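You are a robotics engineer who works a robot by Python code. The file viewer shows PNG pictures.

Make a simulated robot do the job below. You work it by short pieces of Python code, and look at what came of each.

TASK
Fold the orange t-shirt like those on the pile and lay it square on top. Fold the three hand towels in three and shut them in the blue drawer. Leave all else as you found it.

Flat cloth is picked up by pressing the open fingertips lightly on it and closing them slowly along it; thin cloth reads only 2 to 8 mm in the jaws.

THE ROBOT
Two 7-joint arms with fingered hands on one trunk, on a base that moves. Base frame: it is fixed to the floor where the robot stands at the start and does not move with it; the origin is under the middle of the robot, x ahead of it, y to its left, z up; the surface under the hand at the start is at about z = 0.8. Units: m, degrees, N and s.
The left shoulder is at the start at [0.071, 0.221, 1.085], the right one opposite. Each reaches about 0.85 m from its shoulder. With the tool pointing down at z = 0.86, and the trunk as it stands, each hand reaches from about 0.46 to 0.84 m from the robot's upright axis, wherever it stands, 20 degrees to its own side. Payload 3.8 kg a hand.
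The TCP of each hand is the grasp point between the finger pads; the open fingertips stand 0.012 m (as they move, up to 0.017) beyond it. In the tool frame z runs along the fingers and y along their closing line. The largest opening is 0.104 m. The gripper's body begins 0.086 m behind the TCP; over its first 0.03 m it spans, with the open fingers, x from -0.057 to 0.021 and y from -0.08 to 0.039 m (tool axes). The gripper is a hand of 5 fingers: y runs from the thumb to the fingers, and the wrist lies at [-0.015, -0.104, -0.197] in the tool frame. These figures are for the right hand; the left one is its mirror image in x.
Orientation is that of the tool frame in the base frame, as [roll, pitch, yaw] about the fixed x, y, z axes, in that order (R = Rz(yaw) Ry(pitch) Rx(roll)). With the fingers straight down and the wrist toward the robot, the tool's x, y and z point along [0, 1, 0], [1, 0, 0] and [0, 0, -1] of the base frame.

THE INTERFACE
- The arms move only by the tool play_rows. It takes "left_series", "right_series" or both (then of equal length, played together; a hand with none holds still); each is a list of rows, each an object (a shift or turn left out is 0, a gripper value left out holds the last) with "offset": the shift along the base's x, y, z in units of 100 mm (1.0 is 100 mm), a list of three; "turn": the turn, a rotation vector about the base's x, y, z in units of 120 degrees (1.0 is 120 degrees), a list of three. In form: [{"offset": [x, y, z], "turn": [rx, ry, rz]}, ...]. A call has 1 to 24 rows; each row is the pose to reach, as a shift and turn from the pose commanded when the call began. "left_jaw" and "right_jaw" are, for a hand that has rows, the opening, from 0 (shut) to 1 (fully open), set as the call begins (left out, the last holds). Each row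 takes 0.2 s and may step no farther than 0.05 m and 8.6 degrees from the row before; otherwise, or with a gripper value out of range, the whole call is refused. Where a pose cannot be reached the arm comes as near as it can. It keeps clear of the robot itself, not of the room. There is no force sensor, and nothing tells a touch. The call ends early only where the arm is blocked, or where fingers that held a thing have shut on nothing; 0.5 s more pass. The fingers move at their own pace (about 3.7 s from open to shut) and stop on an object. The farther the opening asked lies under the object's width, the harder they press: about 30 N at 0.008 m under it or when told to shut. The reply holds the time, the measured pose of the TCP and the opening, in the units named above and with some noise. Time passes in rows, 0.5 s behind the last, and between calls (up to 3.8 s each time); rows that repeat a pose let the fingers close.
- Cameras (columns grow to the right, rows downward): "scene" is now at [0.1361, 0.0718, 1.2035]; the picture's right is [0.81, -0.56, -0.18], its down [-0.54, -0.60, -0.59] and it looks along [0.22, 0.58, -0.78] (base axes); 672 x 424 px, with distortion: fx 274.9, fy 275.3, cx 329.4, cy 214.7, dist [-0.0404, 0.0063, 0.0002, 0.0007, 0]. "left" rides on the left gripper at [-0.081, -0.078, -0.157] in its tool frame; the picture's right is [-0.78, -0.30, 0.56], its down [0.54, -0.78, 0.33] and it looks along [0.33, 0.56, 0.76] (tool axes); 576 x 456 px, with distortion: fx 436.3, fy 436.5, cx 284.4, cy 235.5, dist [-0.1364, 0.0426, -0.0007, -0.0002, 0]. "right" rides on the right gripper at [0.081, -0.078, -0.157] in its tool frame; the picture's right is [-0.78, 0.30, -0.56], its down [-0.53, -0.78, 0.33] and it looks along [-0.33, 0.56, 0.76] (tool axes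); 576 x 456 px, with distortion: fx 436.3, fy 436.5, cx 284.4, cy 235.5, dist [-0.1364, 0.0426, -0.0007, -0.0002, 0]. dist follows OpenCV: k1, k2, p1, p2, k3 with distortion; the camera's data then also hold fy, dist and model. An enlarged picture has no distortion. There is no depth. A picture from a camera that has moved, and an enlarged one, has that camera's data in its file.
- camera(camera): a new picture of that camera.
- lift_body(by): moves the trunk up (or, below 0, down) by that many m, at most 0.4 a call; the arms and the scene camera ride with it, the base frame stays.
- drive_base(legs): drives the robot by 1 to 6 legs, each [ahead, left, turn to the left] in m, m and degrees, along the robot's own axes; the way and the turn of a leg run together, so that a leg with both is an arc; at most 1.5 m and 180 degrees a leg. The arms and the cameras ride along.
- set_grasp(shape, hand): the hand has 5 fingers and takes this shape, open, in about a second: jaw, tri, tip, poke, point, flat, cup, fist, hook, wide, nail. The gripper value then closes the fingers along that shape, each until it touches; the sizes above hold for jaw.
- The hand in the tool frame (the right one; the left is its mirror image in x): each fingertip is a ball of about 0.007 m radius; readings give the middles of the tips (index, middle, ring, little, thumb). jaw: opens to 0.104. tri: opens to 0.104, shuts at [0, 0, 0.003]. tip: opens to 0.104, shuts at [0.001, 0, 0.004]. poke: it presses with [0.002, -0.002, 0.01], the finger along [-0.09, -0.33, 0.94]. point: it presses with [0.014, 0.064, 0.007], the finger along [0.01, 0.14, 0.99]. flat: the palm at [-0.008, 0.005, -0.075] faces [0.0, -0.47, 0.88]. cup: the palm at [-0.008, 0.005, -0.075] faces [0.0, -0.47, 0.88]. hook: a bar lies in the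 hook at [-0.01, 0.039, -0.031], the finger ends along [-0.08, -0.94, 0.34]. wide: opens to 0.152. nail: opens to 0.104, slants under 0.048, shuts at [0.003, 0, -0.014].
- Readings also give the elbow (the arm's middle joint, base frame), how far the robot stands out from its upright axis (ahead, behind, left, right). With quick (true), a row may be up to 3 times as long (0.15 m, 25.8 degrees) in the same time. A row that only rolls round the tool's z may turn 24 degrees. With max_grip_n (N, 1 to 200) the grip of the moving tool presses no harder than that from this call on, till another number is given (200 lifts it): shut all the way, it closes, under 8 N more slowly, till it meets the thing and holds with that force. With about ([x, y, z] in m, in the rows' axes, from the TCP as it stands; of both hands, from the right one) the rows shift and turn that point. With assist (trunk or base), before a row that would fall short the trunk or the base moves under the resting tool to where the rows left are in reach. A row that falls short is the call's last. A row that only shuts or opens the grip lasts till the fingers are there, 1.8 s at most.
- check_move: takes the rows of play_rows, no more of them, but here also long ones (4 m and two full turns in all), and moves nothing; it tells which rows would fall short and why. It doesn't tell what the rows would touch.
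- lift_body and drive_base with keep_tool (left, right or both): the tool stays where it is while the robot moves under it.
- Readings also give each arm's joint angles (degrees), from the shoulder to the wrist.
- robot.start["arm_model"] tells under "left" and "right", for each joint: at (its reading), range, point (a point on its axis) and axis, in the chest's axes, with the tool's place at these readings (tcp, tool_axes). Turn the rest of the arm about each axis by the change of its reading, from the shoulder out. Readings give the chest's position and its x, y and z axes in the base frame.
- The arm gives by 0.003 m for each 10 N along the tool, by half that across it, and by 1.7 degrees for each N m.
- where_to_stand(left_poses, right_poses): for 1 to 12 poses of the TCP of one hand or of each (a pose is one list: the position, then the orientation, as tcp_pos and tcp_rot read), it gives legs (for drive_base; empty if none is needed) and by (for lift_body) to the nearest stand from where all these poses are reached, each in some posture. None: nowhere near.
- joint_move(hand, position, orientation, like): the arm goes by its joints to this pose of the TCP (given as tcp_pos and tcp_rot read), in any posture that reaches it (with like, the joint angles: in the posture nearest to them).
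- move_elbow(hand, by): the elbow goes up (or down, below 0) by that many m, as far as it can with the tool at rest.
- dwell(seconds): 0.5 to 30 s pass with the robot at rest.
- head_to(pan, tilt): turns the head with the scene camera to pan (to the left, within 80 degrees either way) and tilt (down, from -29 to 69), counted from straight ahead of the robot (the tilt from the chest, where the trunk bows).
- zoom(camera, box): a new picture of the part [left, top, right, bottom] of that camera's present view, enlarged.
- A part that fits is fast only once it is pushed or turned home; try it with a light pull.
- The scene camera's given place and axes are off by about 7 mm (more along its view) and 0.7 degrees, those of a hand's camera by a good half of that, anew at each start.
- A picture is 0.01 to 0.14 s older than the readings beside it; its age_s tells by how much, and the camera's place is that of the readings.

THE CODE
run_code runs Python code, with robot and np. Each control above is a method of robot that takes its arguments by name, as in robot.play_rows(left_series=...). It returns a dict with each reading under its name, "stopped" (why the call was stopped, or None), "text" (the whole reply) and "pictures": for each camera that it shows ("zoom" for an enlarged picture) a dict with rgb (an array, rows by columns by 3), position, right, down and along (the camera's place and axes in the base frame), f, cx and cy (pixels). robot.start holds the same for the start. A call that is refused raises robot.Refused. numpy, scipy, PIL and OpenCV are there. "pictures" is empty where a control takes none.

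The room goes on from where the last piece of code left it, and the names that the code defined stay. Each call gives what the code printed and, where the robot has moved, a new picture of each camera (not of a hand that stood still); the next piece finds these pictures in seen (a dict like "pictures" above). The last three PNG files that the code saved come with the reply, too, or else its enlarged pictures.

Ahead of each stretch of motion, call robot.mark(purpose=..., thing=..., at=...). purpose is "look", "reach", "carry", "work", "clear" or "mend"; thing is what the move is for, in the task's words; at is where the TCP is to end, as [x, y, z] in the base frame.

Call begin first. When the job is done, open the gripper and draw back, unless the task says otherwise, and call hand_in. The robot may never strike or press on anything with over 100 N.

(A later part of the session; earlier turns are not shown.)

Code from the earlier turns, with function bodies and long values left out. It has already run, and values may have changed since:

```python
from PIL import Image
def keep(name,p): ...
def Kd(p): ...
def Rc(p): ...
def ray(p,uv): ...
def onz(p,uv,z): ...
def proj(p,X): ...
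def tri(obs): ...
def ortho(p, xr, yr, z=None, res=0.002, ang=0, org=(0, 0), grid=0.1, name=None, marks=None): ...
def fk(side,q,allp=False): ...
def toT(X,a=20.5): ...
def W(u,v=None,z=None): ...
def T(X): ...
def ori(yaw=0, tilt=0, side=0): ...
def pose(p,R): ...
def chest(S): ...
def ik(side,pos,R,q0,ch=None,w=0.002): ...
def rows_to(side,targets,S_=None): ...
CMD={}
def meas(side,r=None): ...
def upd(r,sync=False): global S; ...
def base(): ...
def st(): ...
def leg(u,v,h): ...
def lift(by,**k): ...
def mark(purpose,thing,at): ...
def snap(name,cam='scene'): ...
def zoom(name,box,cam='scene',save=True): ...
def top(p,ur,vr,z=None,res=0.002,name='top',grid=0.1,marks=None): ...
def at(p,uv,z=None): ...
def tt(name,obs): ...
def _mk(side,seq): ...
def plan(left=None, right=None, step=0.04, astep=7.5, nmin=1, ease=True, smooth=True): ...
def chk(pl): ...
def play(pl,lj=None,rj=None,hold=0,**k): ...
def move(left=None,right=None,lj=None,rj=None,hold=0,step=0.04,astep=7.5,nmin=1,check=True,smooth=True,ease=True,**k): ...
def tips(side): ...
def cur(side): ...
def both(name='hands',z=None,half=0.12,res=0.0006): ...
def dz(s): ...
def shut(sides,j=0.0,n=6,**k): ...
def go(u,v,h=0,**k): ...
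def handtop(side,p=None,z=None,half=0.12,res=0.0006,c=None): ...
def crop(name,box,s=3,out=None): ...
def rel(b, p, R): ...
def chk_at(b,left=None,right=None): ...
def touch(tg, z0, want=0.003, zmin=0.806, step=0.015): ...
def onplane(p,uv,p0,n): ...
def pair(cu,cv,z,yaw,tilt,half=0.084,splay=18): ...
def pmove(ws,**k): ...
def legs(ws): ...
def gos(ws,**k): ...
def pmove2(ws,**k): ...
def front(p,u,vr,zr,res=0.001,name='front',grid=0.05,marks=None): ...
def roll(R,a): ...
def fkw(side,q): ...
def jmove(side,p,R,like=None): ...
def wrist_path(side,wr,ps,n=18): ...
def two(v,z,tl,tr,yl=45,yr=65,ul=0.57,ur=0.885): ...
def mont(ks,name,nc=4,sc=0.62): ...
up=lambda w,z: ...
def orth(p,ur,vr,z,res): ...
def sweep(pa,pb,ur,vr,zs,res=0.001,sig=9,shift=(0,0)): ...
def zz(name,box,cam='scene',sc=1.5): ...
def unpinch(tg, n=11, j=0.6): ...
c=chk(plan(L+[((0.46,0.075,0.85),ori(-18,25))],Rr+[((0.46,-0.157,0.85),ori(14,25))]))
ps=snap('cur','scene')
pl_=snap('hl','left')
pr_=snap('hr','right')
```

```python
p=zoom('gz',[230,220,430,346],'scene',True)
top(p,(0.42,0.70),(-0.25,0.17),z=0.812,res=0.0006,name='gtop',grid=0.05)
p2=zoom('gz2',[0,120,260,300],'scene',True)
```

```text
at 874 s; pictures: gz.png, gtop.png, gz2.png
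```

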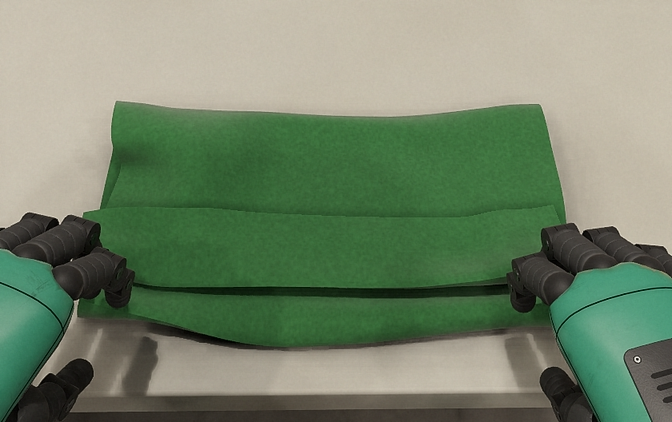

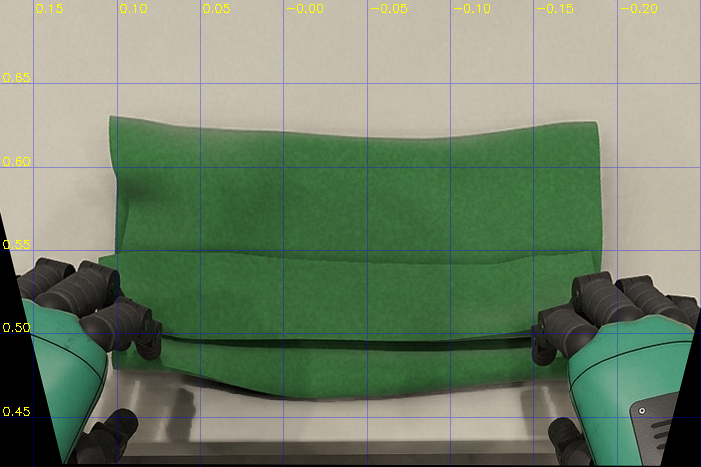

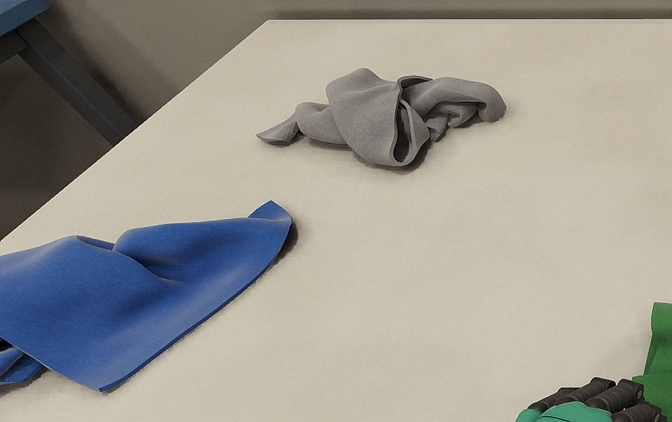

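```python
a=zoom('a',[240,245,310,325],'scene',False); b=zoom('b',[350,245,420,325],'scene',False)
Image.fromarray(np.hstack([a['rgb'],b['rgb']])).save('ends.png')
zz('hl',[230,10,576,380],'left'); zz('hr',[0,0,346,370],'right')
```

```text
at 874 s; pictures: ends.png, hl.png, hr.png
```

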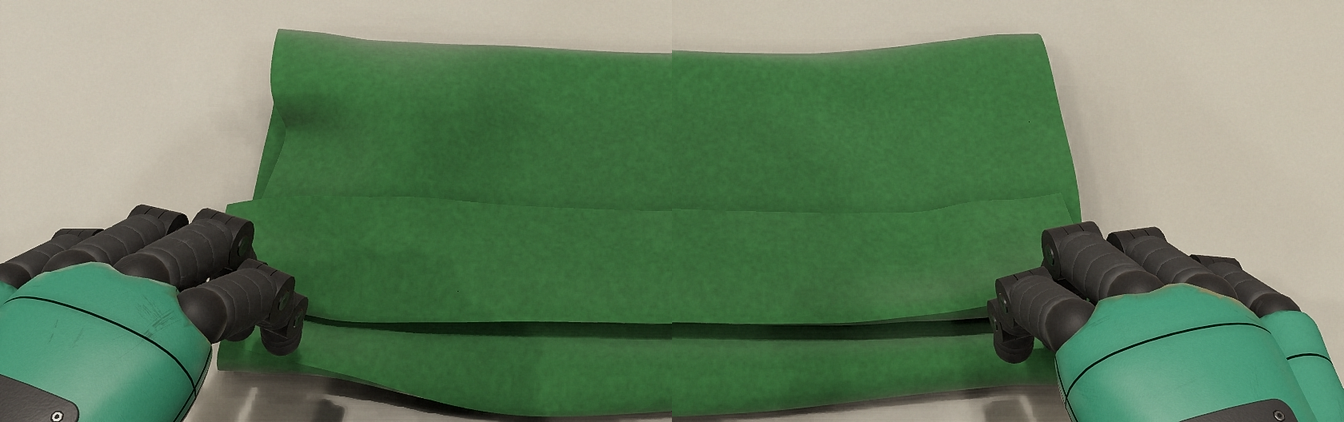

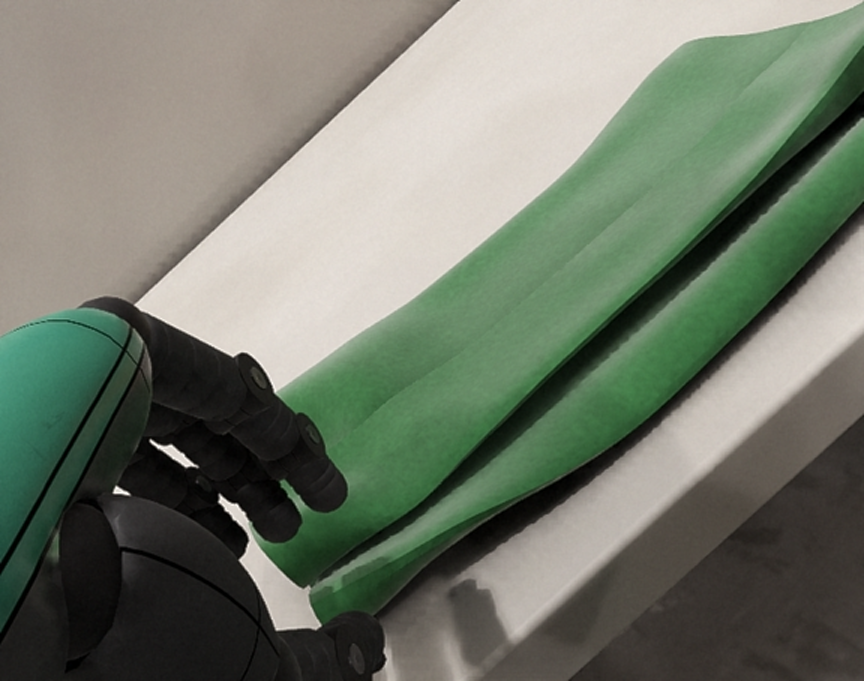

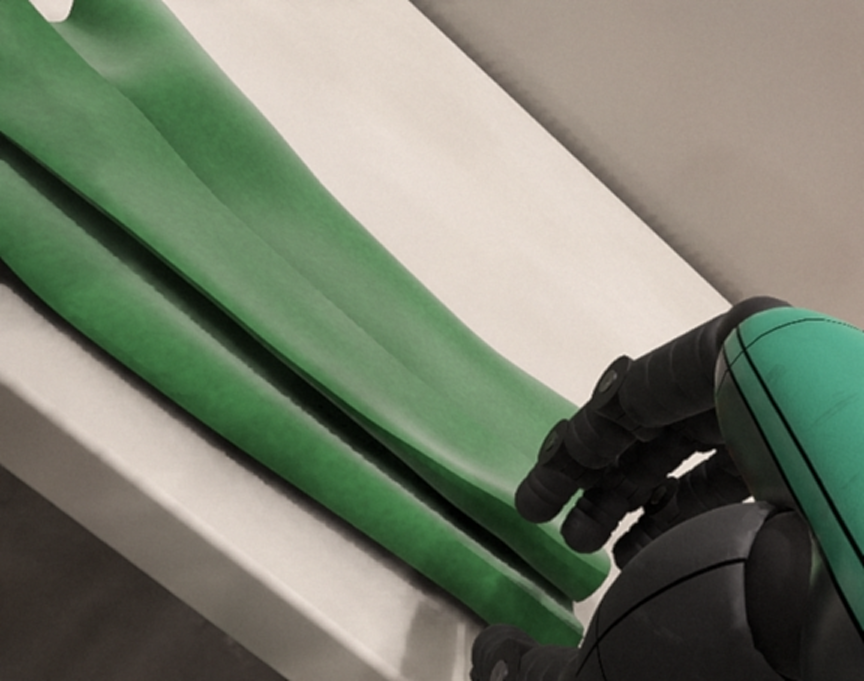

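```python
L=[((0.485,0.07,0.872),ori(-15,16)),((0.537,0.055,0.862),ori(-11,-1))]
Rr=[((0.485,-0.155,0.872),ori(12,16)),((0.537,-0.14,0.862),ori(10,-1))]
print(chk(plan(L+[((0.535,0.055,0.825),None),((0.52,0.058,0.825),None)],Rr+[((0.535,-0.14,0.825),None),((0.52,-0.143,0.825),None)]))[:400])
mark('mend','green hand towel',(0.535,0.055,0.825))
move(left=L,right=Rr,lj=0.16,rj=0.16,step=0.03,astep=6)
st()
both(z=0.826,half=0.1,res=0.0004)
```

```text
left hand would fall short: row 1, 2 (row 1: joint 4 at its end (1 is at the shoulder); short by 0.015 m and 4.0 degrees; another posture of the arm reaches the last pose; with assist the robot looks for a place from which the rows are in reach) | right hand would fall short: row 1, 2 (row 1: joint 4 at its end (1 is at the shoulder); short by 0.013 m and 4.0 degrees; another posture of the arm re
Traceback (most recent call last):
  File "code230", line 5, in <module>
    move(left=L,right=Rr,lj=0.16,rj=0.16,step=0.03,astep=6)
    ~~~~^^^^^^^^^^^^^^^^^^^^^^^^^^^^^^^^^^^^^^^^^^^^^^^^^^^
  File "code12", line 63, in move
    if 'short' in c: raise RuntimeError(c)
                     ^^^^^^^^^^^^^^^^^^^^^
RuntimeError: left hand would fall short: row 1, 2, 3 (row 1: joint 4 at its end (1 is at the shoulder); short by 0.014 m and 4.0 degrees; another posture of the arm reaches the last pose; with assist the robot looks for a place from which the rows are in reach) | right hand would fall short: row 1, 2, 3 (row 1: joint 4 at its end (1 is at the shoulder); short by 0.012 m and 3.0 degrees; another posture of the arm reaches the last pose; with assist the robot looks for a place from which the rows are in reach)
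at 874 s; pictures: scene
```

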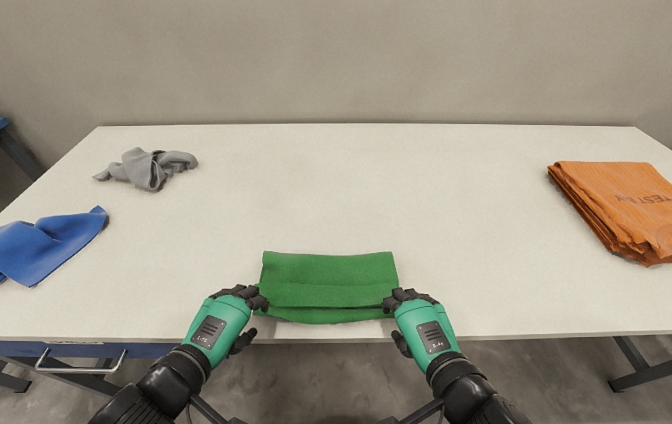

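```python
L=[((0.482,0.075,0.866),ori(-17,27)),((0.52,0.062,0.868),ori(-14,14)),((0.54,0.055,0.852),ori(-11,0))]
Rr=[((0.482,-0.158,0.866),ori(13,27)),((0.52,-0.146,0.868),ori(12,14)),((0.54,-0.14,0.852),ori(10,0))]
print(chk(plan(L,Rr))[:500])
print(chk(plan(L+[((0.535,0.055,0.825),None),((0.52,0.058,0.825),None)],Rr+[((0.535,-0.14,0.825),None),((0.52,-0.143,0.825),None)]))[:500])
```

```text
every row is in reach
every row is in reach
at 874 s; pictures: scene
```

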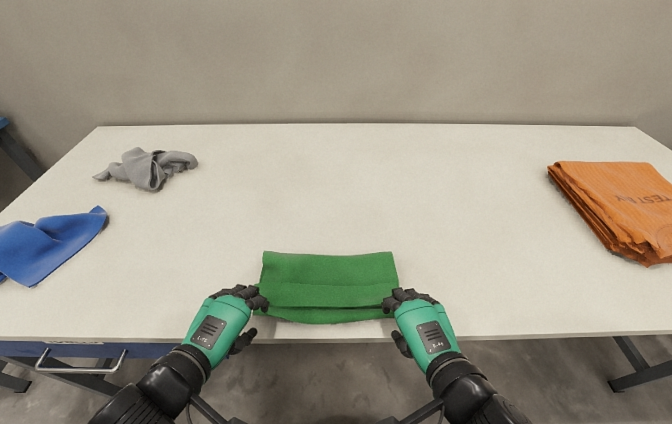

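```python
move(left=L,right=Rr,lj=0.16,rj=0.16,step=0.03,astep=6)
st()
both(z=0.826,half=0.1,res=0.0004)
```

```text
Traceback (most recent call last):
  File "code232", line 1, in <module>
    move(left=L,right=Rr,lj=0.16,rj=0.16,step=0.03,astep=6)
    ~~~~^^^^^^^^^^^^^^^^^^^^^^^^^^^^^^^^^^^^^^^^^^^^^^^^^^^
  File "code12", line 63, in move
    if 'short' in c: raise RuntimeError(c)
                     ^^^^^^^^^^^^^^^^^^^^^
RuntimeError: left hand would fall short: row 1 (row 1: joint 4 at its end (1 is at the shoulder); short by 0.011 m and 0.0 degrees; another posture of the arm reaches the last pose; with assist the robot looks for a place from which the rows are in reach)
at 874 s; pictures: scene
```

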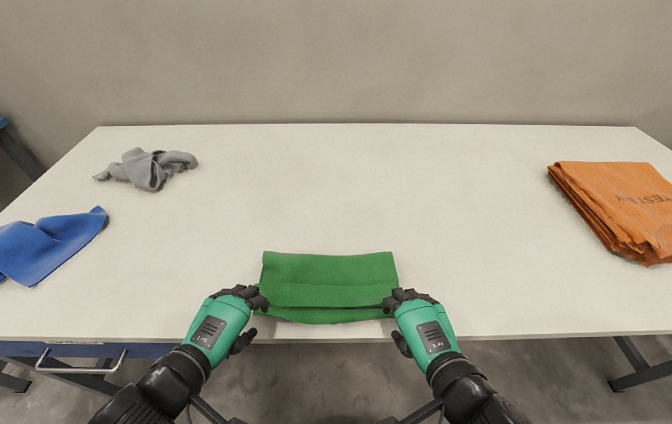

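```python
move(left=L,right=Rr,lj=0.16,rj=0.16)
st()
both(z=0.826,half=0.1,res=0.0004)
```

```text
t 875.8 base [ 0.137 -0.048  0.   ] trunk [-0.274, 0.182] chest [ 0.131 -0.045  1.203] pitch 5.1
  left [0.5392 0.0544 0.8523] cmd [0.54  0.055 0.852] rot [-179.7   -0.1   99.1] w 0.0169 q [4.5, 20.6, -26.0, 129.4, 4.9, -84.5, 23.4] elb [0.19 0.27 0.92]
  right [ 0.5394 -0.1404  0.853 ] cmd [ 0.54  -0.14   0.852] rot [179.9   0.1 120.5] w 0.0173 q [8.5, 26.0, -31.1, 129.3, 6.5, -84.1, 30.9] elb [ 0.21 -0.38  0.93]
at 876 s; pictures: scene, right, left, hands.png
```

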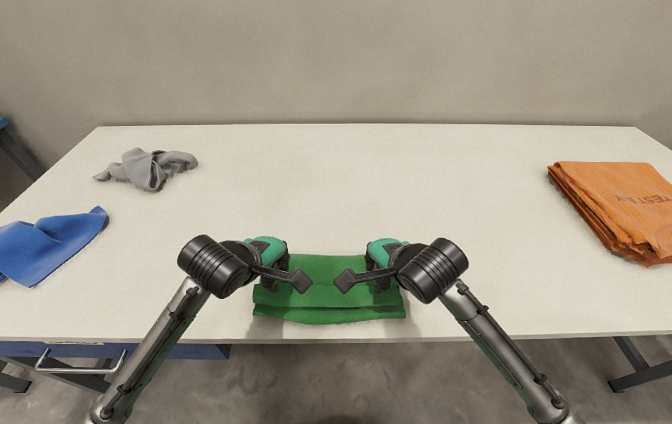

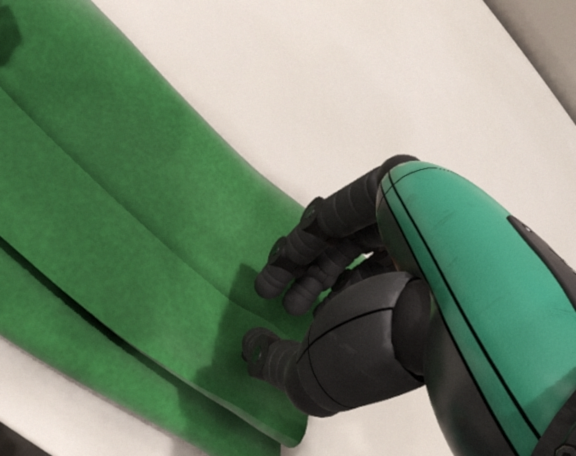

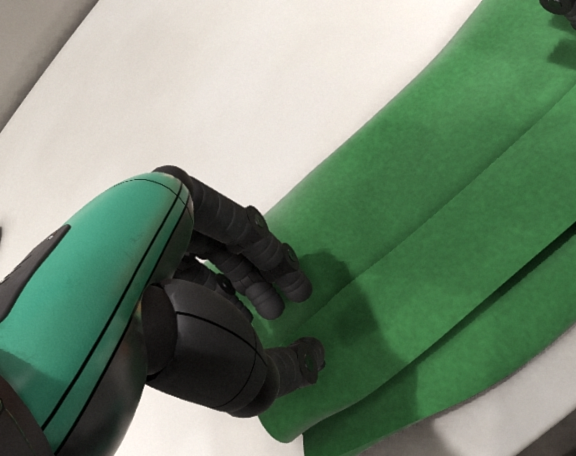

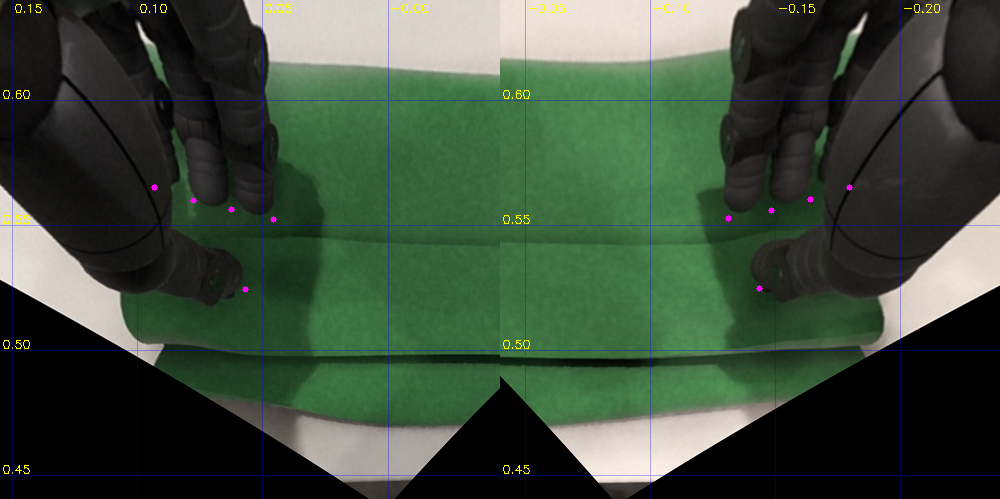

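```python
touch({'left':(0.547,0.054),'right':(0.547,-0.139)},{'left':0.8275,'right':0.8285},want=0.0022,zmin=0.816)
both(z=0.822,half=0.1,res=0.0004)
```

```text
{'left': (0.8275, 0.0009), 'right': (0.8285, 0.0006)}
{'left': (0.8235, 0.0017), 'right': (0.8245, 0.0019)}
at 878 s; pictures: scene, right, left, hands.png
```

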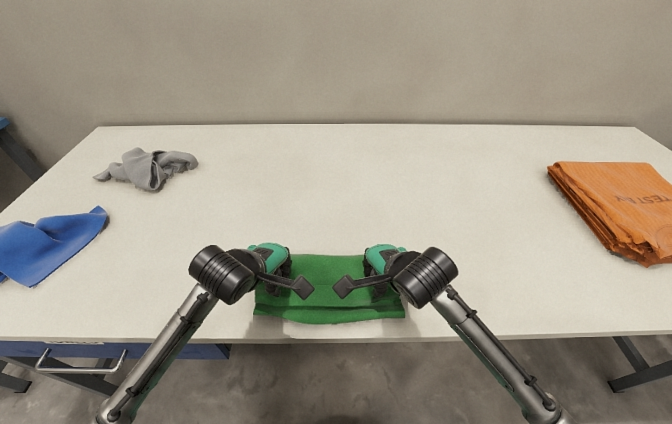

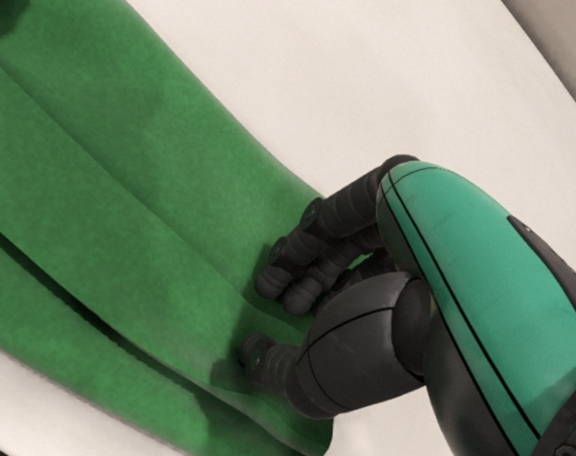

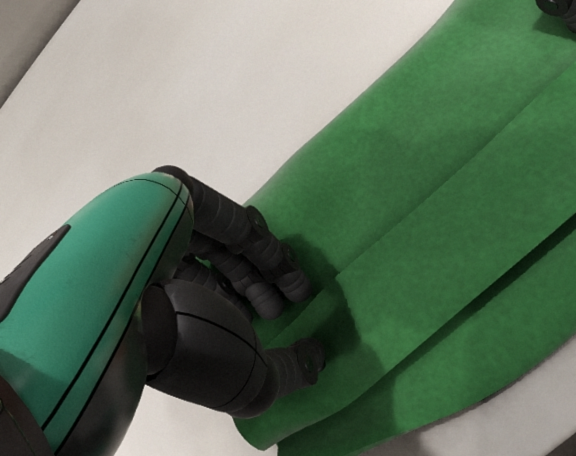

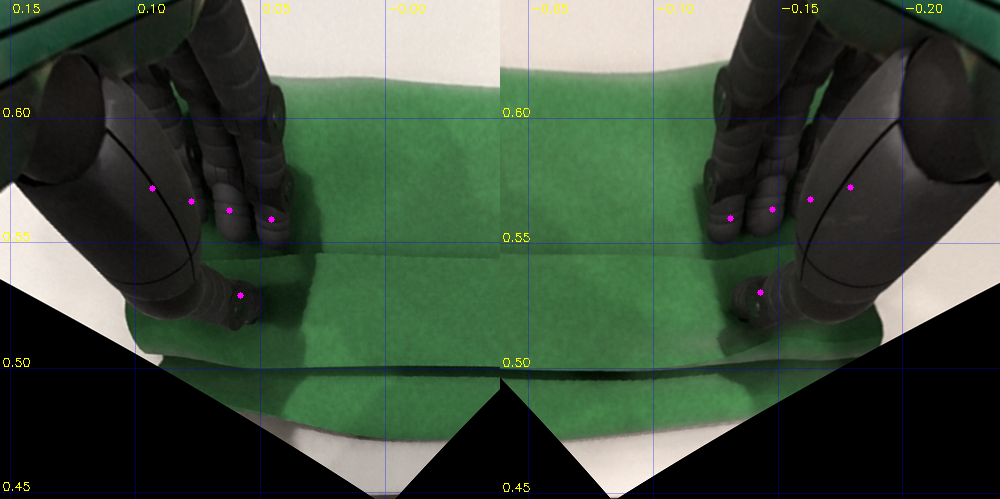

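```python
def spread(tg,n,j):
    pl={}
    for s,(shift,dzz) in tg.items():
        p,R=CMD[s]; y=R[:,1].copy(); y[2]=0; y/=np.linalg.norm(y)
        pl[s]=[(p+y*shift*(i+1)/n+np.array([0,0,dzz*min(1,(i+1)/4)]),R) for i in range(n)]
    return play(pl,lj=j if 'left' in tg else None,rj=j if 'right' in tg else None)
spread({'left':(-0.022,0.001),'right':(-0.022,0.001)},13,0.9)
print(dz('left'),dz('right'))
both(z=0.818,half=0.11,res=0.0004)
```

```text
0.0004999999999999449 0.0011999999999999789
at 880 s; pictures: scene, right, left, hands.png
```

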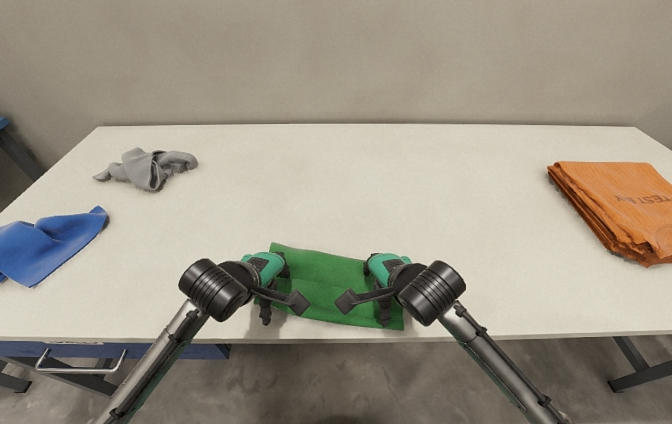

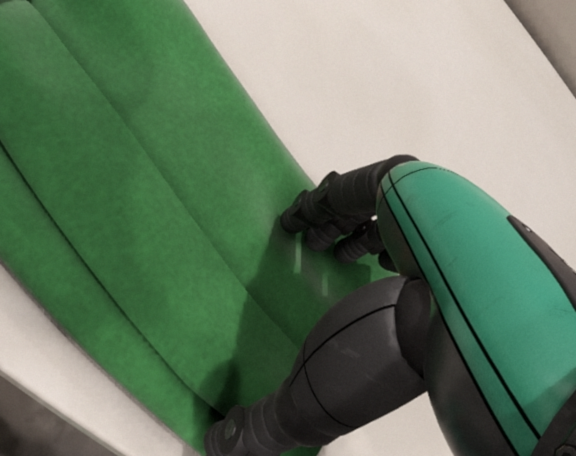

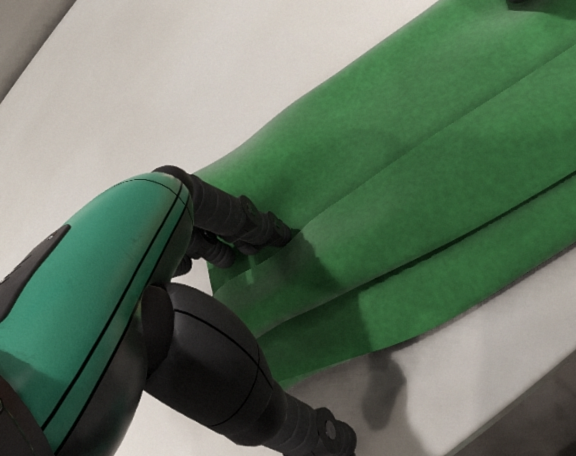

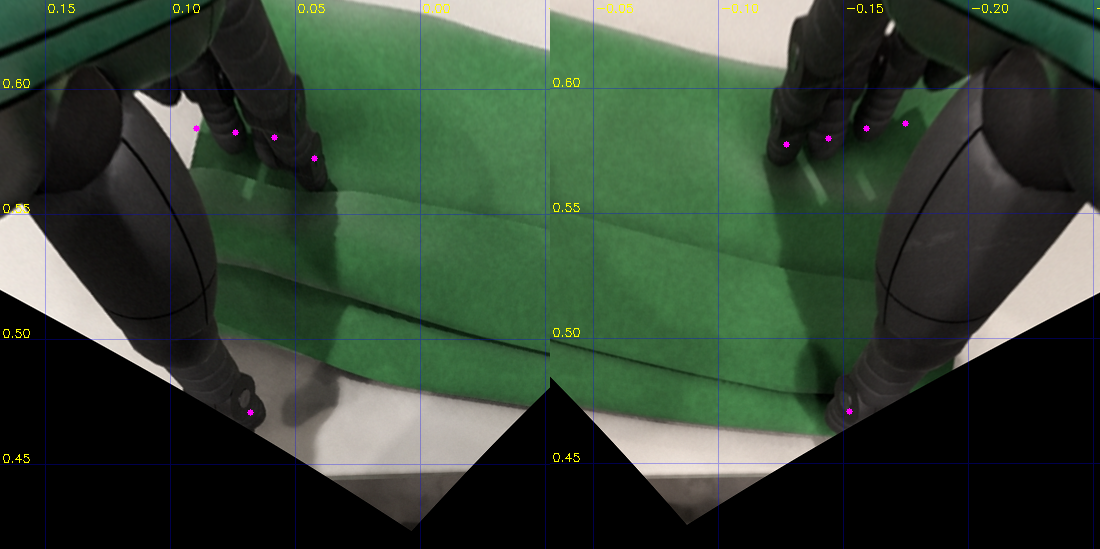

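```python
print(np.round(tips('left'),4)); print(np.round(tips('right'),4))
cl,cr=cur('left'),cur('right')
L=[((cl[0]+0.005,cl[1],0.85),None),((0.583,0.035,0.852),ori(-17,-1.5))]
Rr=[((cr[0]+0.005,cr[1],0.85),None),((0.551,-0.145,0.852),ori(3,-1.5))]
print(chk(plan(L+[((0.583,0.035,0.823),None),((0.535,0.05,0.823),None)],Rr+[((0.551,-0.145,0.823),None),((0.53,-0.146,0.823),None)]))[:500])
```

```text
[[0.5721 0.0424 0.8201]
 [0.5808 0.0584 0.8215]
 [0.5826 0.0741 0.8253]
 [0.5844 0.09   0.8425]
 [0.4705 0.0683 0.8215]]
[[ 0.5776 -0.1273  0.823 ]
 [ 0.5801 -0.144   0.8228]
 [ 0.584  -0.1593  0.8272]
 [ 0.5861 -0.1749  0.8442]
 [ 0.4708 -0.1524  0.8231]]
every row is in reach
at 880 s; pictures: scene
```

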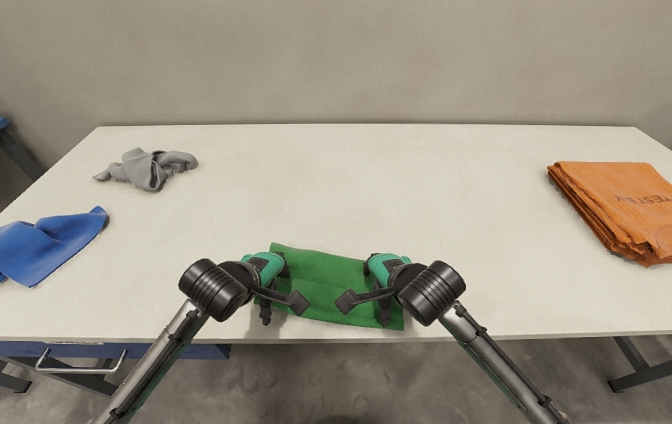

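```python
move(left=L[:1],right=Rr[:1],step=0.015)
move(left=L[1:],right=Rr[1:],lj=0.13,rj=0.13,nmin=12)
both(z=0.824,half=0.1,res=0.0004)
```

```text
at 884 s; pictures: scene, right, left, hands.png
```

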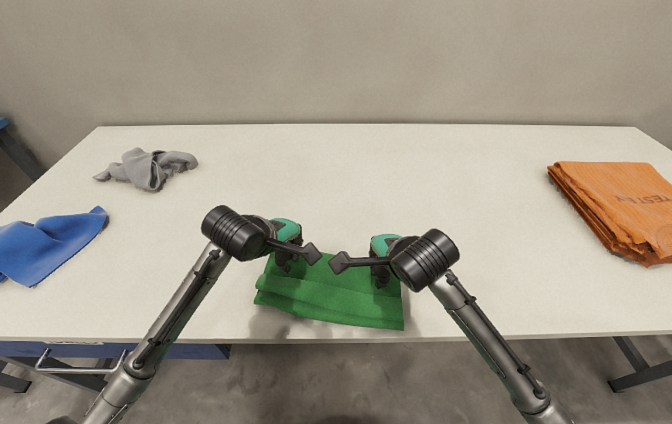

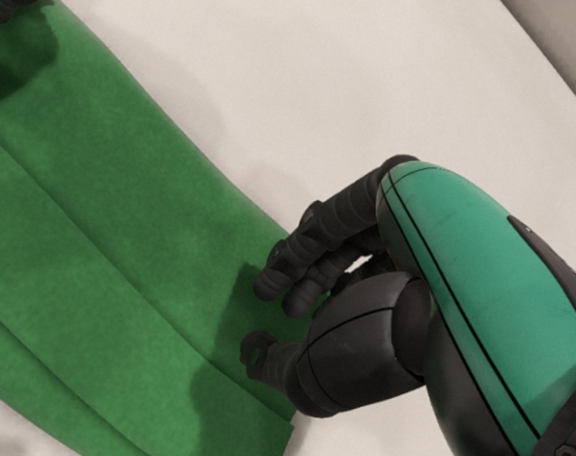

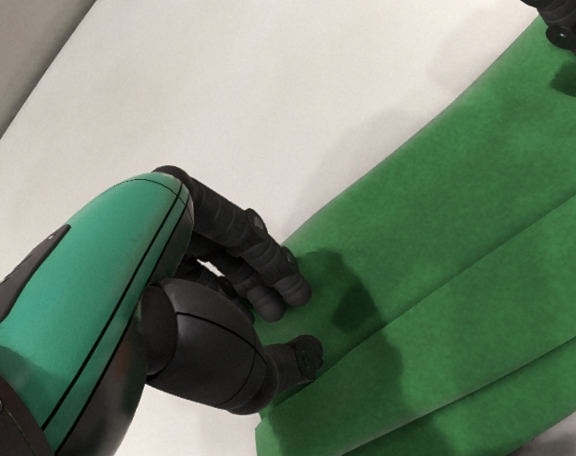

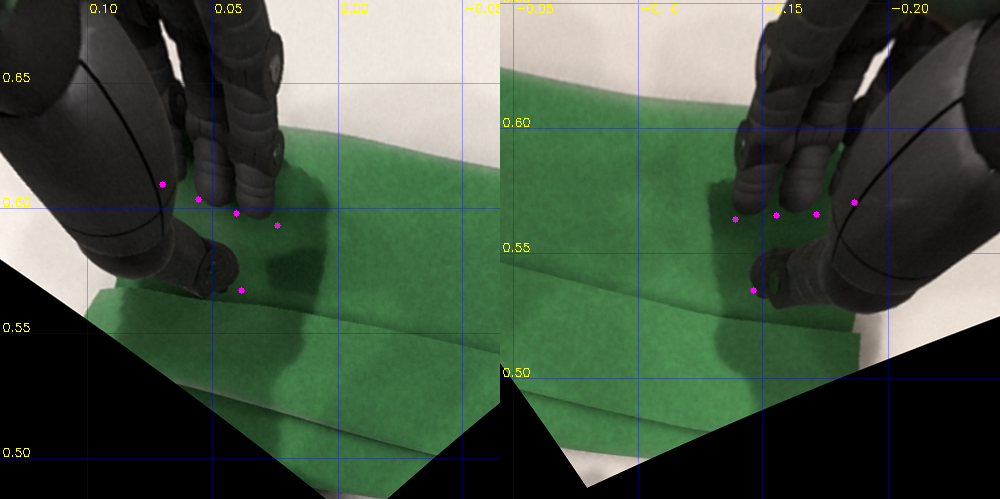

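```python
touch({'left':(0.589,0.034),'right':(0.550,-0.145)},{'left':0.8225,'right':0.8235},want=0.0022,zmin=0.816)
a=zoom('a',[190,230,430,420],'left',False); b=zoom('b',[146,230,386,420],'right',False)
Image.fromarray(np.hstack([a['rgb'],b['rgb']])).save('tips.png')
print(np.round(tips('left'),4)); print(np.round(tips('right'),4))
```

```text
{'left': (0.8225, 0.002), 'right': (0.8235, 0.0017)}
[[0.5978 0.0235 0.8206]
 [0.6027 0.0405 0.8206]
 [0.6086 0.0551 0.8246]
 [0.6148 0.0697 0.8358]
 [0.5726 0.0381 0.8218]]
[[ 0.5626 -0.1387  0.8207]
 [ 0.5636 -0.1557  0.8219]
 [ 0.5646 -0.1712  0.8248]
 [ 0.5693 -0.1865  0.837 ]
 [ 0.5341 -0.1461  0.8225]]
at 885 s; pictures: scene, right, left, tips.png
```

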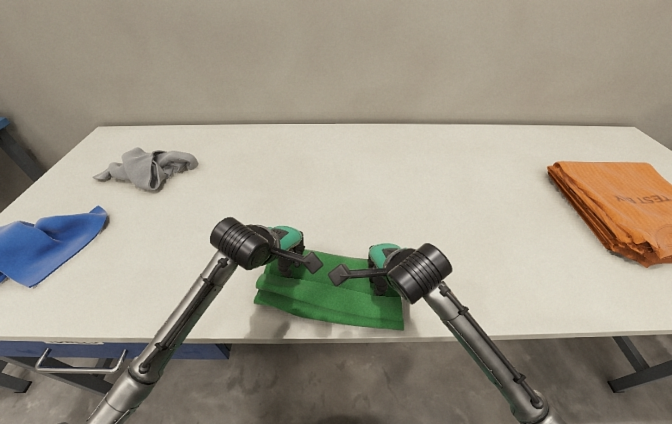

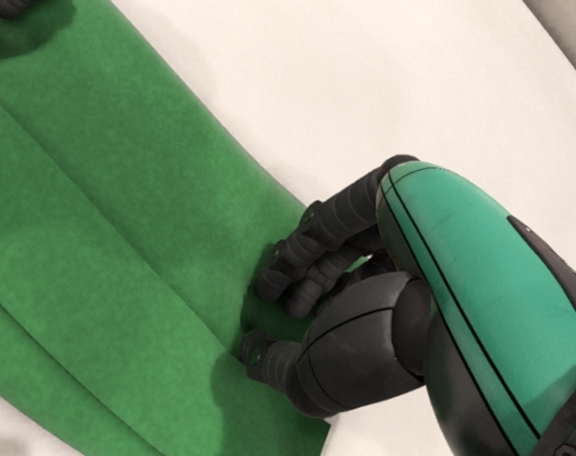

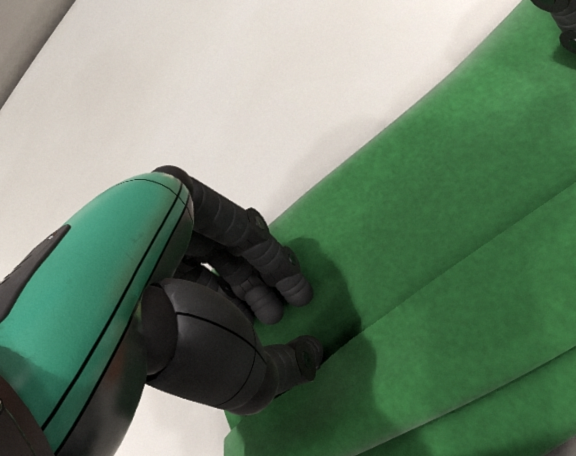

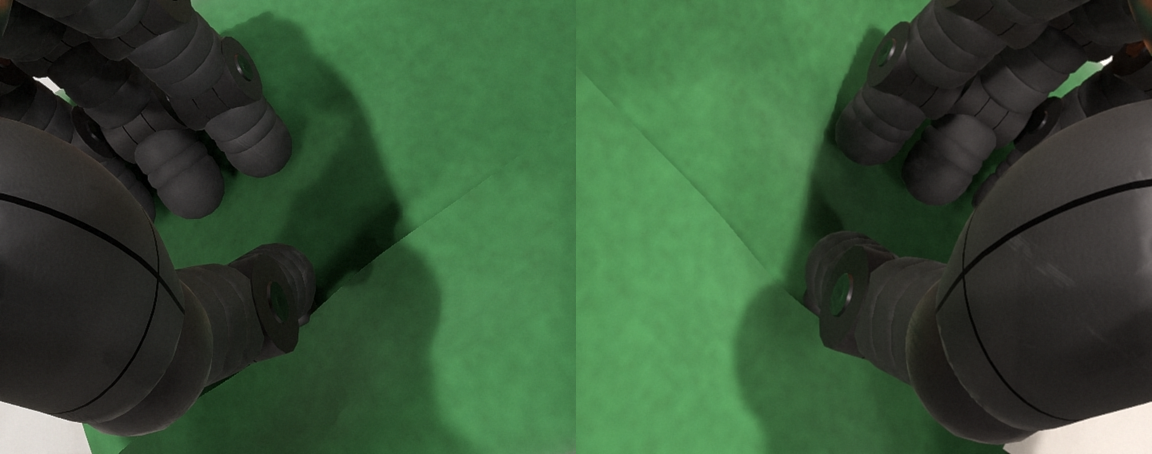

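```python
spread({'left':(-0.045,0.0),'right':(-0.036,0.0)},16,1.0)
print(dz('left'),dz('right'))
both(z=0.818,half=0.11,res=0.0004)
```

```text
0.0006000000000000449 0.0010000000000000009
at 890 s; pictures: scene, right, left, hands.png
```

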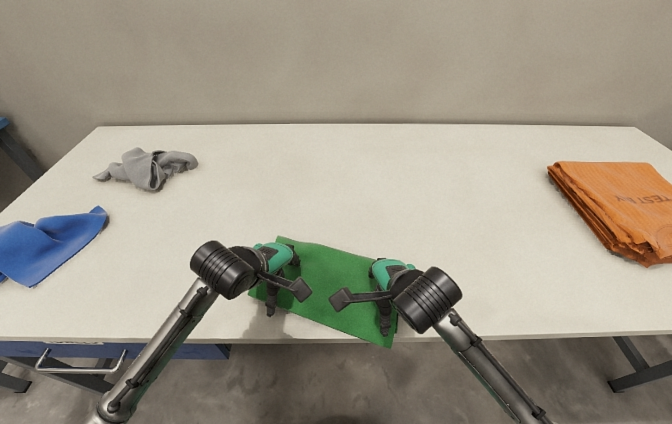

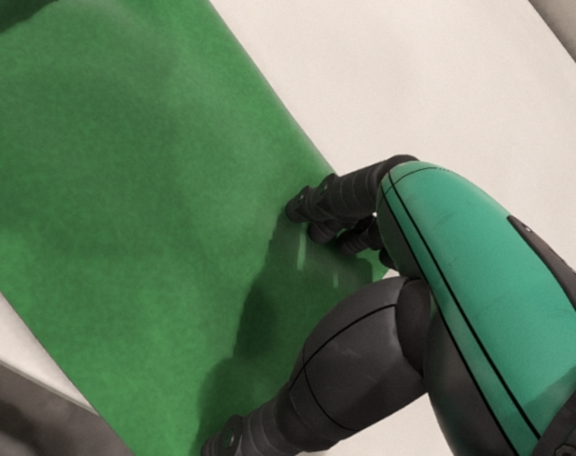

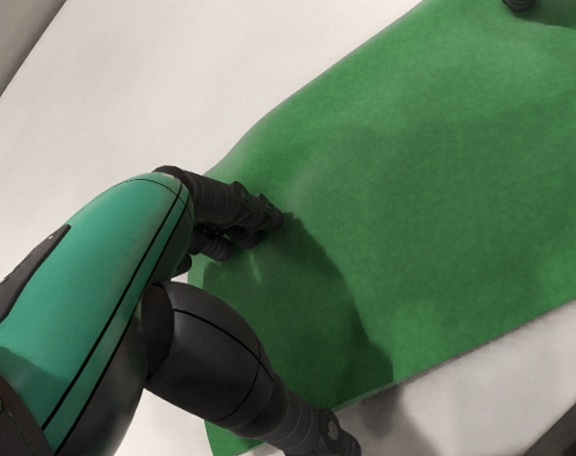

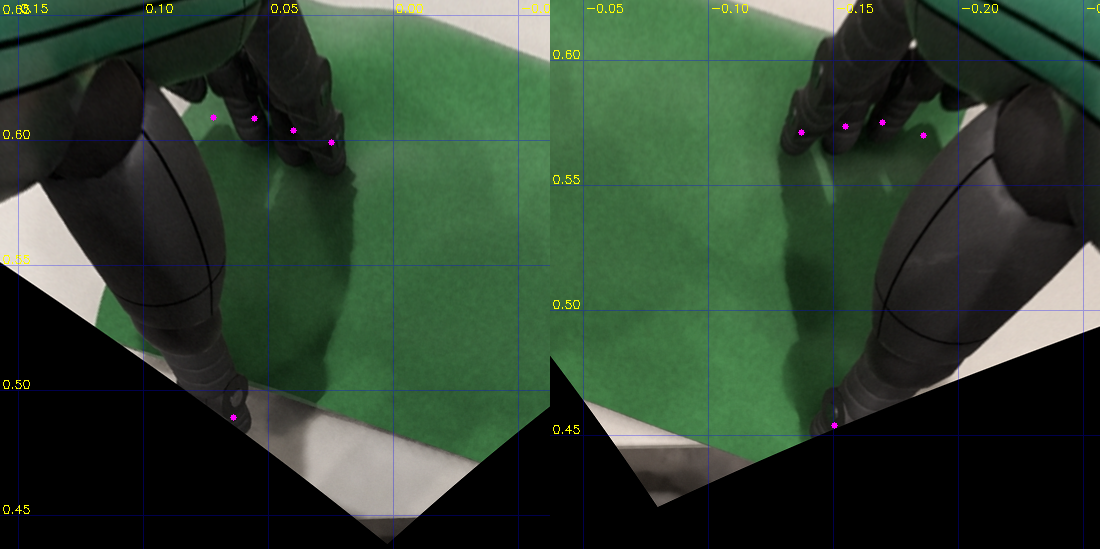

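```python
mark('clear','green hand towel',(0.57,0.12,0.95))
cl,cr=cur('left'),cur('right')
move(left=[((cl[0]+0.003,cl[1],0.86),None),((0.60,0.16,0.96),ori(-10,12))],right=[((cr[0]+0.003,cr[1],0.86),None),((0.58,-0.26,0.96),ori(10,12))])
pg=zoom('gz',[215,205,435,360],'scene',True)
top(pg,(0.40,0.70),(-0.25,0.17),z=0.815,res=0.0006,name='gtop',grid=0.05)
mark('reach','grey hand towel',(0.89,0.685,0.86))
go(0.16,0.45,0)
st()
```

```text
t 897.2 base [0.158 0.455 0.2  ] trunk [-0.274, 0.183] chest [0.154 0.455 1.202] pitch 5.1
  left [0.6211 0.6622 0.9611] cmd [0.6211 0.6622 0.9611] rot [167.8   0.1 100.4] w 0.1019 q [8.2, 28.0, -3.3, 134.2, 23.9, -81.8, 14.1] elb [0.24 0.81 0.94]
  right [0.6037 0.242  0.9609] cmd [0.6037 0.242  0.9609] rot [168.1   0.1 120.4] w 0.0976 q [4.3, 36.8, -2.3, 137.7, 27.9, -78.9, 20.2] elb [0.22 0.06 0.96]
at 897 s; pictures: scene, right, left, gz.png, gtop.png
```

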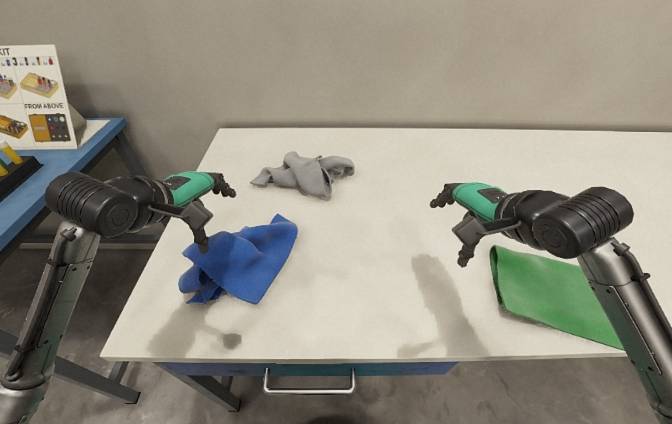

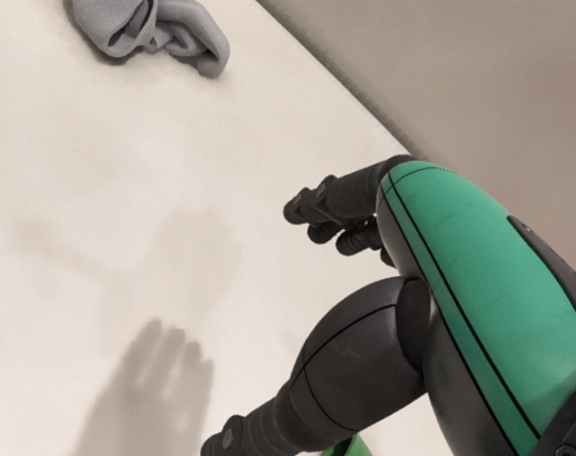

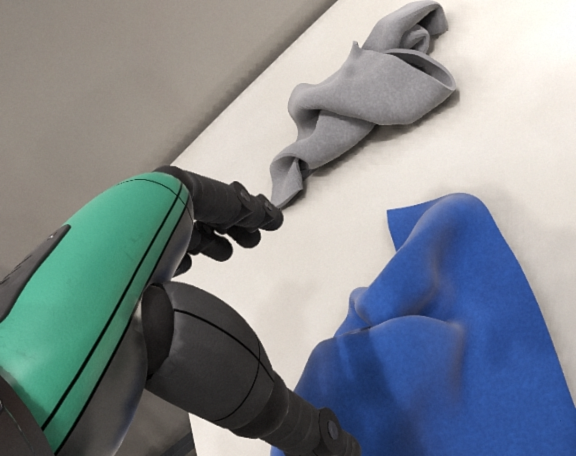

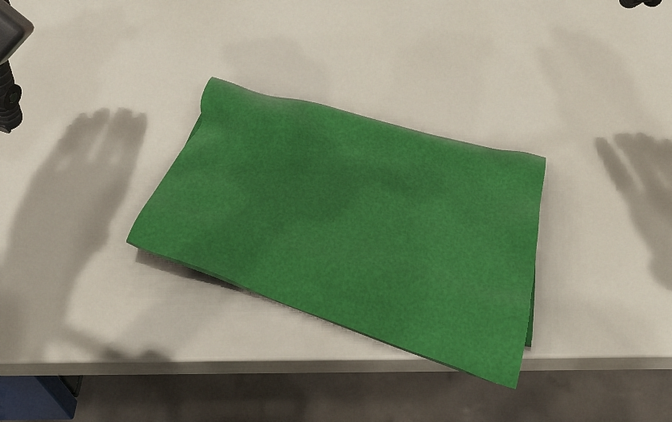

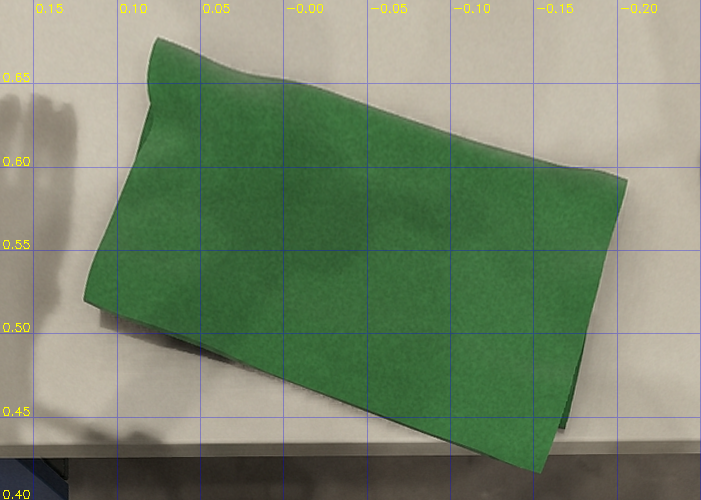

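```python
p=zoom('g1',[240,135,365,215],'scene',False); Image.fromarray(p['rgb']).resize((1344,848),Image.LANCZOS).save('g1.png')
zz('g2',[250,0,480,220],'left')
top(p,(0.80,1.08),(0.34,0.74),z=0.81,res=0.0005,name='g3',grid=0.05)
print(at(p,[(56,270)],0.805))
```

```text
[[0.88329758 0.68860258 0.805     ]]
at 900 s; pictures: g1.png, g2.png, g3.png
```

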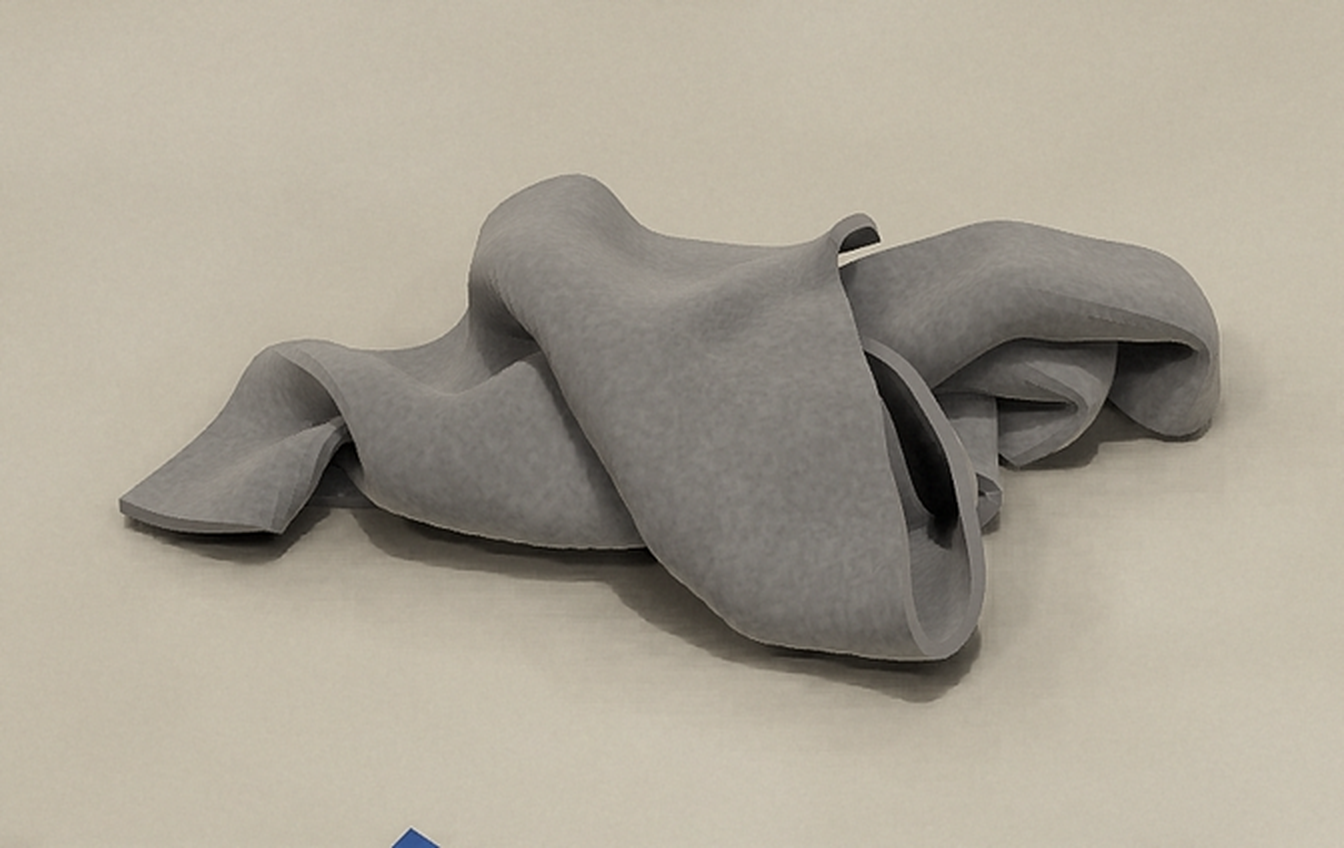

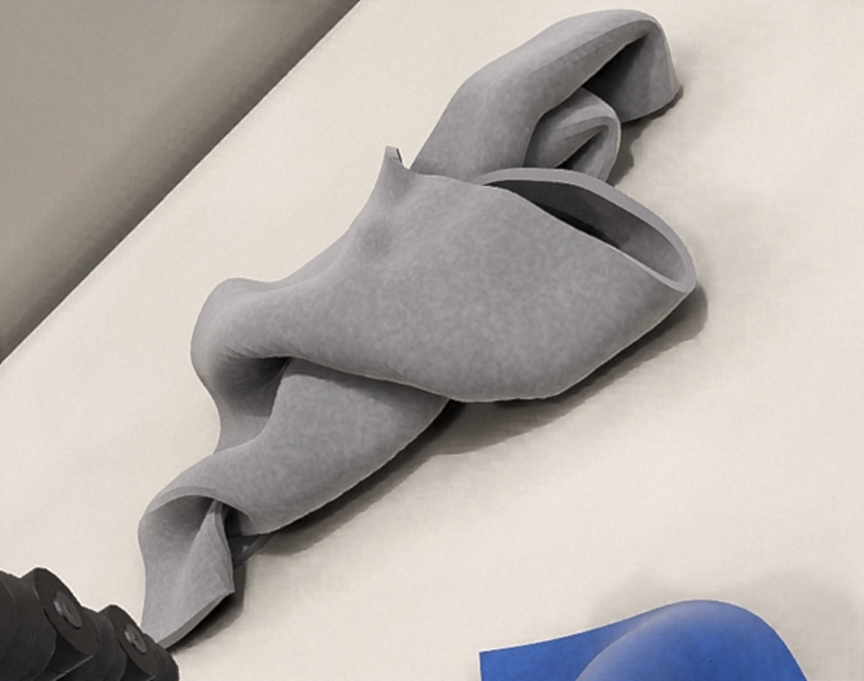

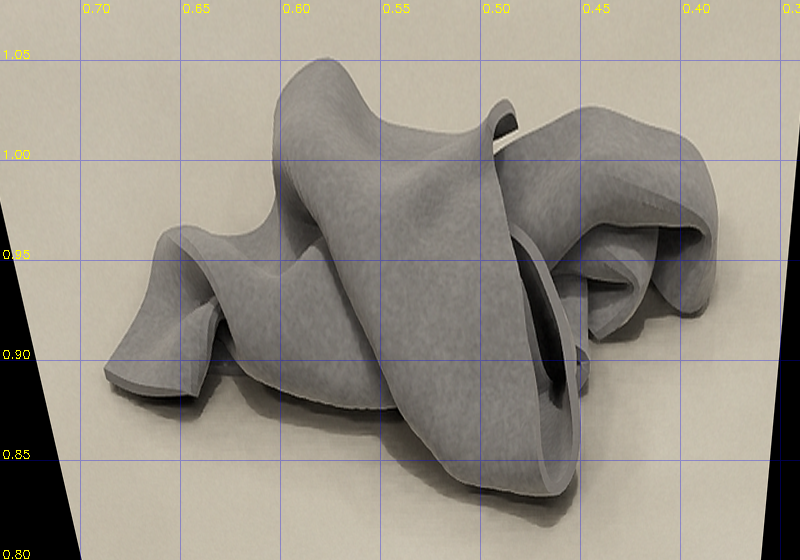

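```python
ps=zoom('g1',[240,135,365,215],'scene',False); pl_=zoom('g2',[250,0,480,220],'left',False)
tt('hook',[(ps,(858/2,215/2)),(pl_,(393/1.5,148/1.5))])
tt('hookbase',[(ps,(838/2,265/2)),(pl_,(410/1.5,172/1.5))])
tt('loop',[(ps,(940/2,657/2)),(pl_,(690/1.5,288/1.5))])
tt('tongue',[(ps,(280/2,530/2)),(pl_,(233/1.5,595/1.5))])
tt('inner',[(ps,(870/2,342/2)),(pl_,(495/1.5,175/1.5))])
a=zoom('a',[300,140,345,170],'scene',False); b=zoom('b',[315,20,400,90],'left',False); c=zoom('c',[60,0,240,100],'right',False)
Image.fromarray(np.hstack([a['rgb'][:420],b['rgb'][:420]])).save('hook.png'); Image.fromarray(c['rgb']).save('hookr.png')
```

```text
Traceback (most recent call last):
  File "code242", line 2, in <module>
    tt('hook',[(ps,(858/2,215/2)),(pl_,(393/1.5,148/1.5))])
    ~~^^^^^^^^^^^^^^^^^^^^^^^^^^^^^^^^^^^^^^^^^^^^^^^^^^^^^
  File "code11", line 4, in tt
    X,e=tri([(P[a],b) for a,b in obs]); print(name,T(X).round(4),e); return T(X)
              ~^^^
TypeError: unhashable type: 'dict'
at 903 s; pictures: 1181_zoom.png, 1182_zoom.png
```

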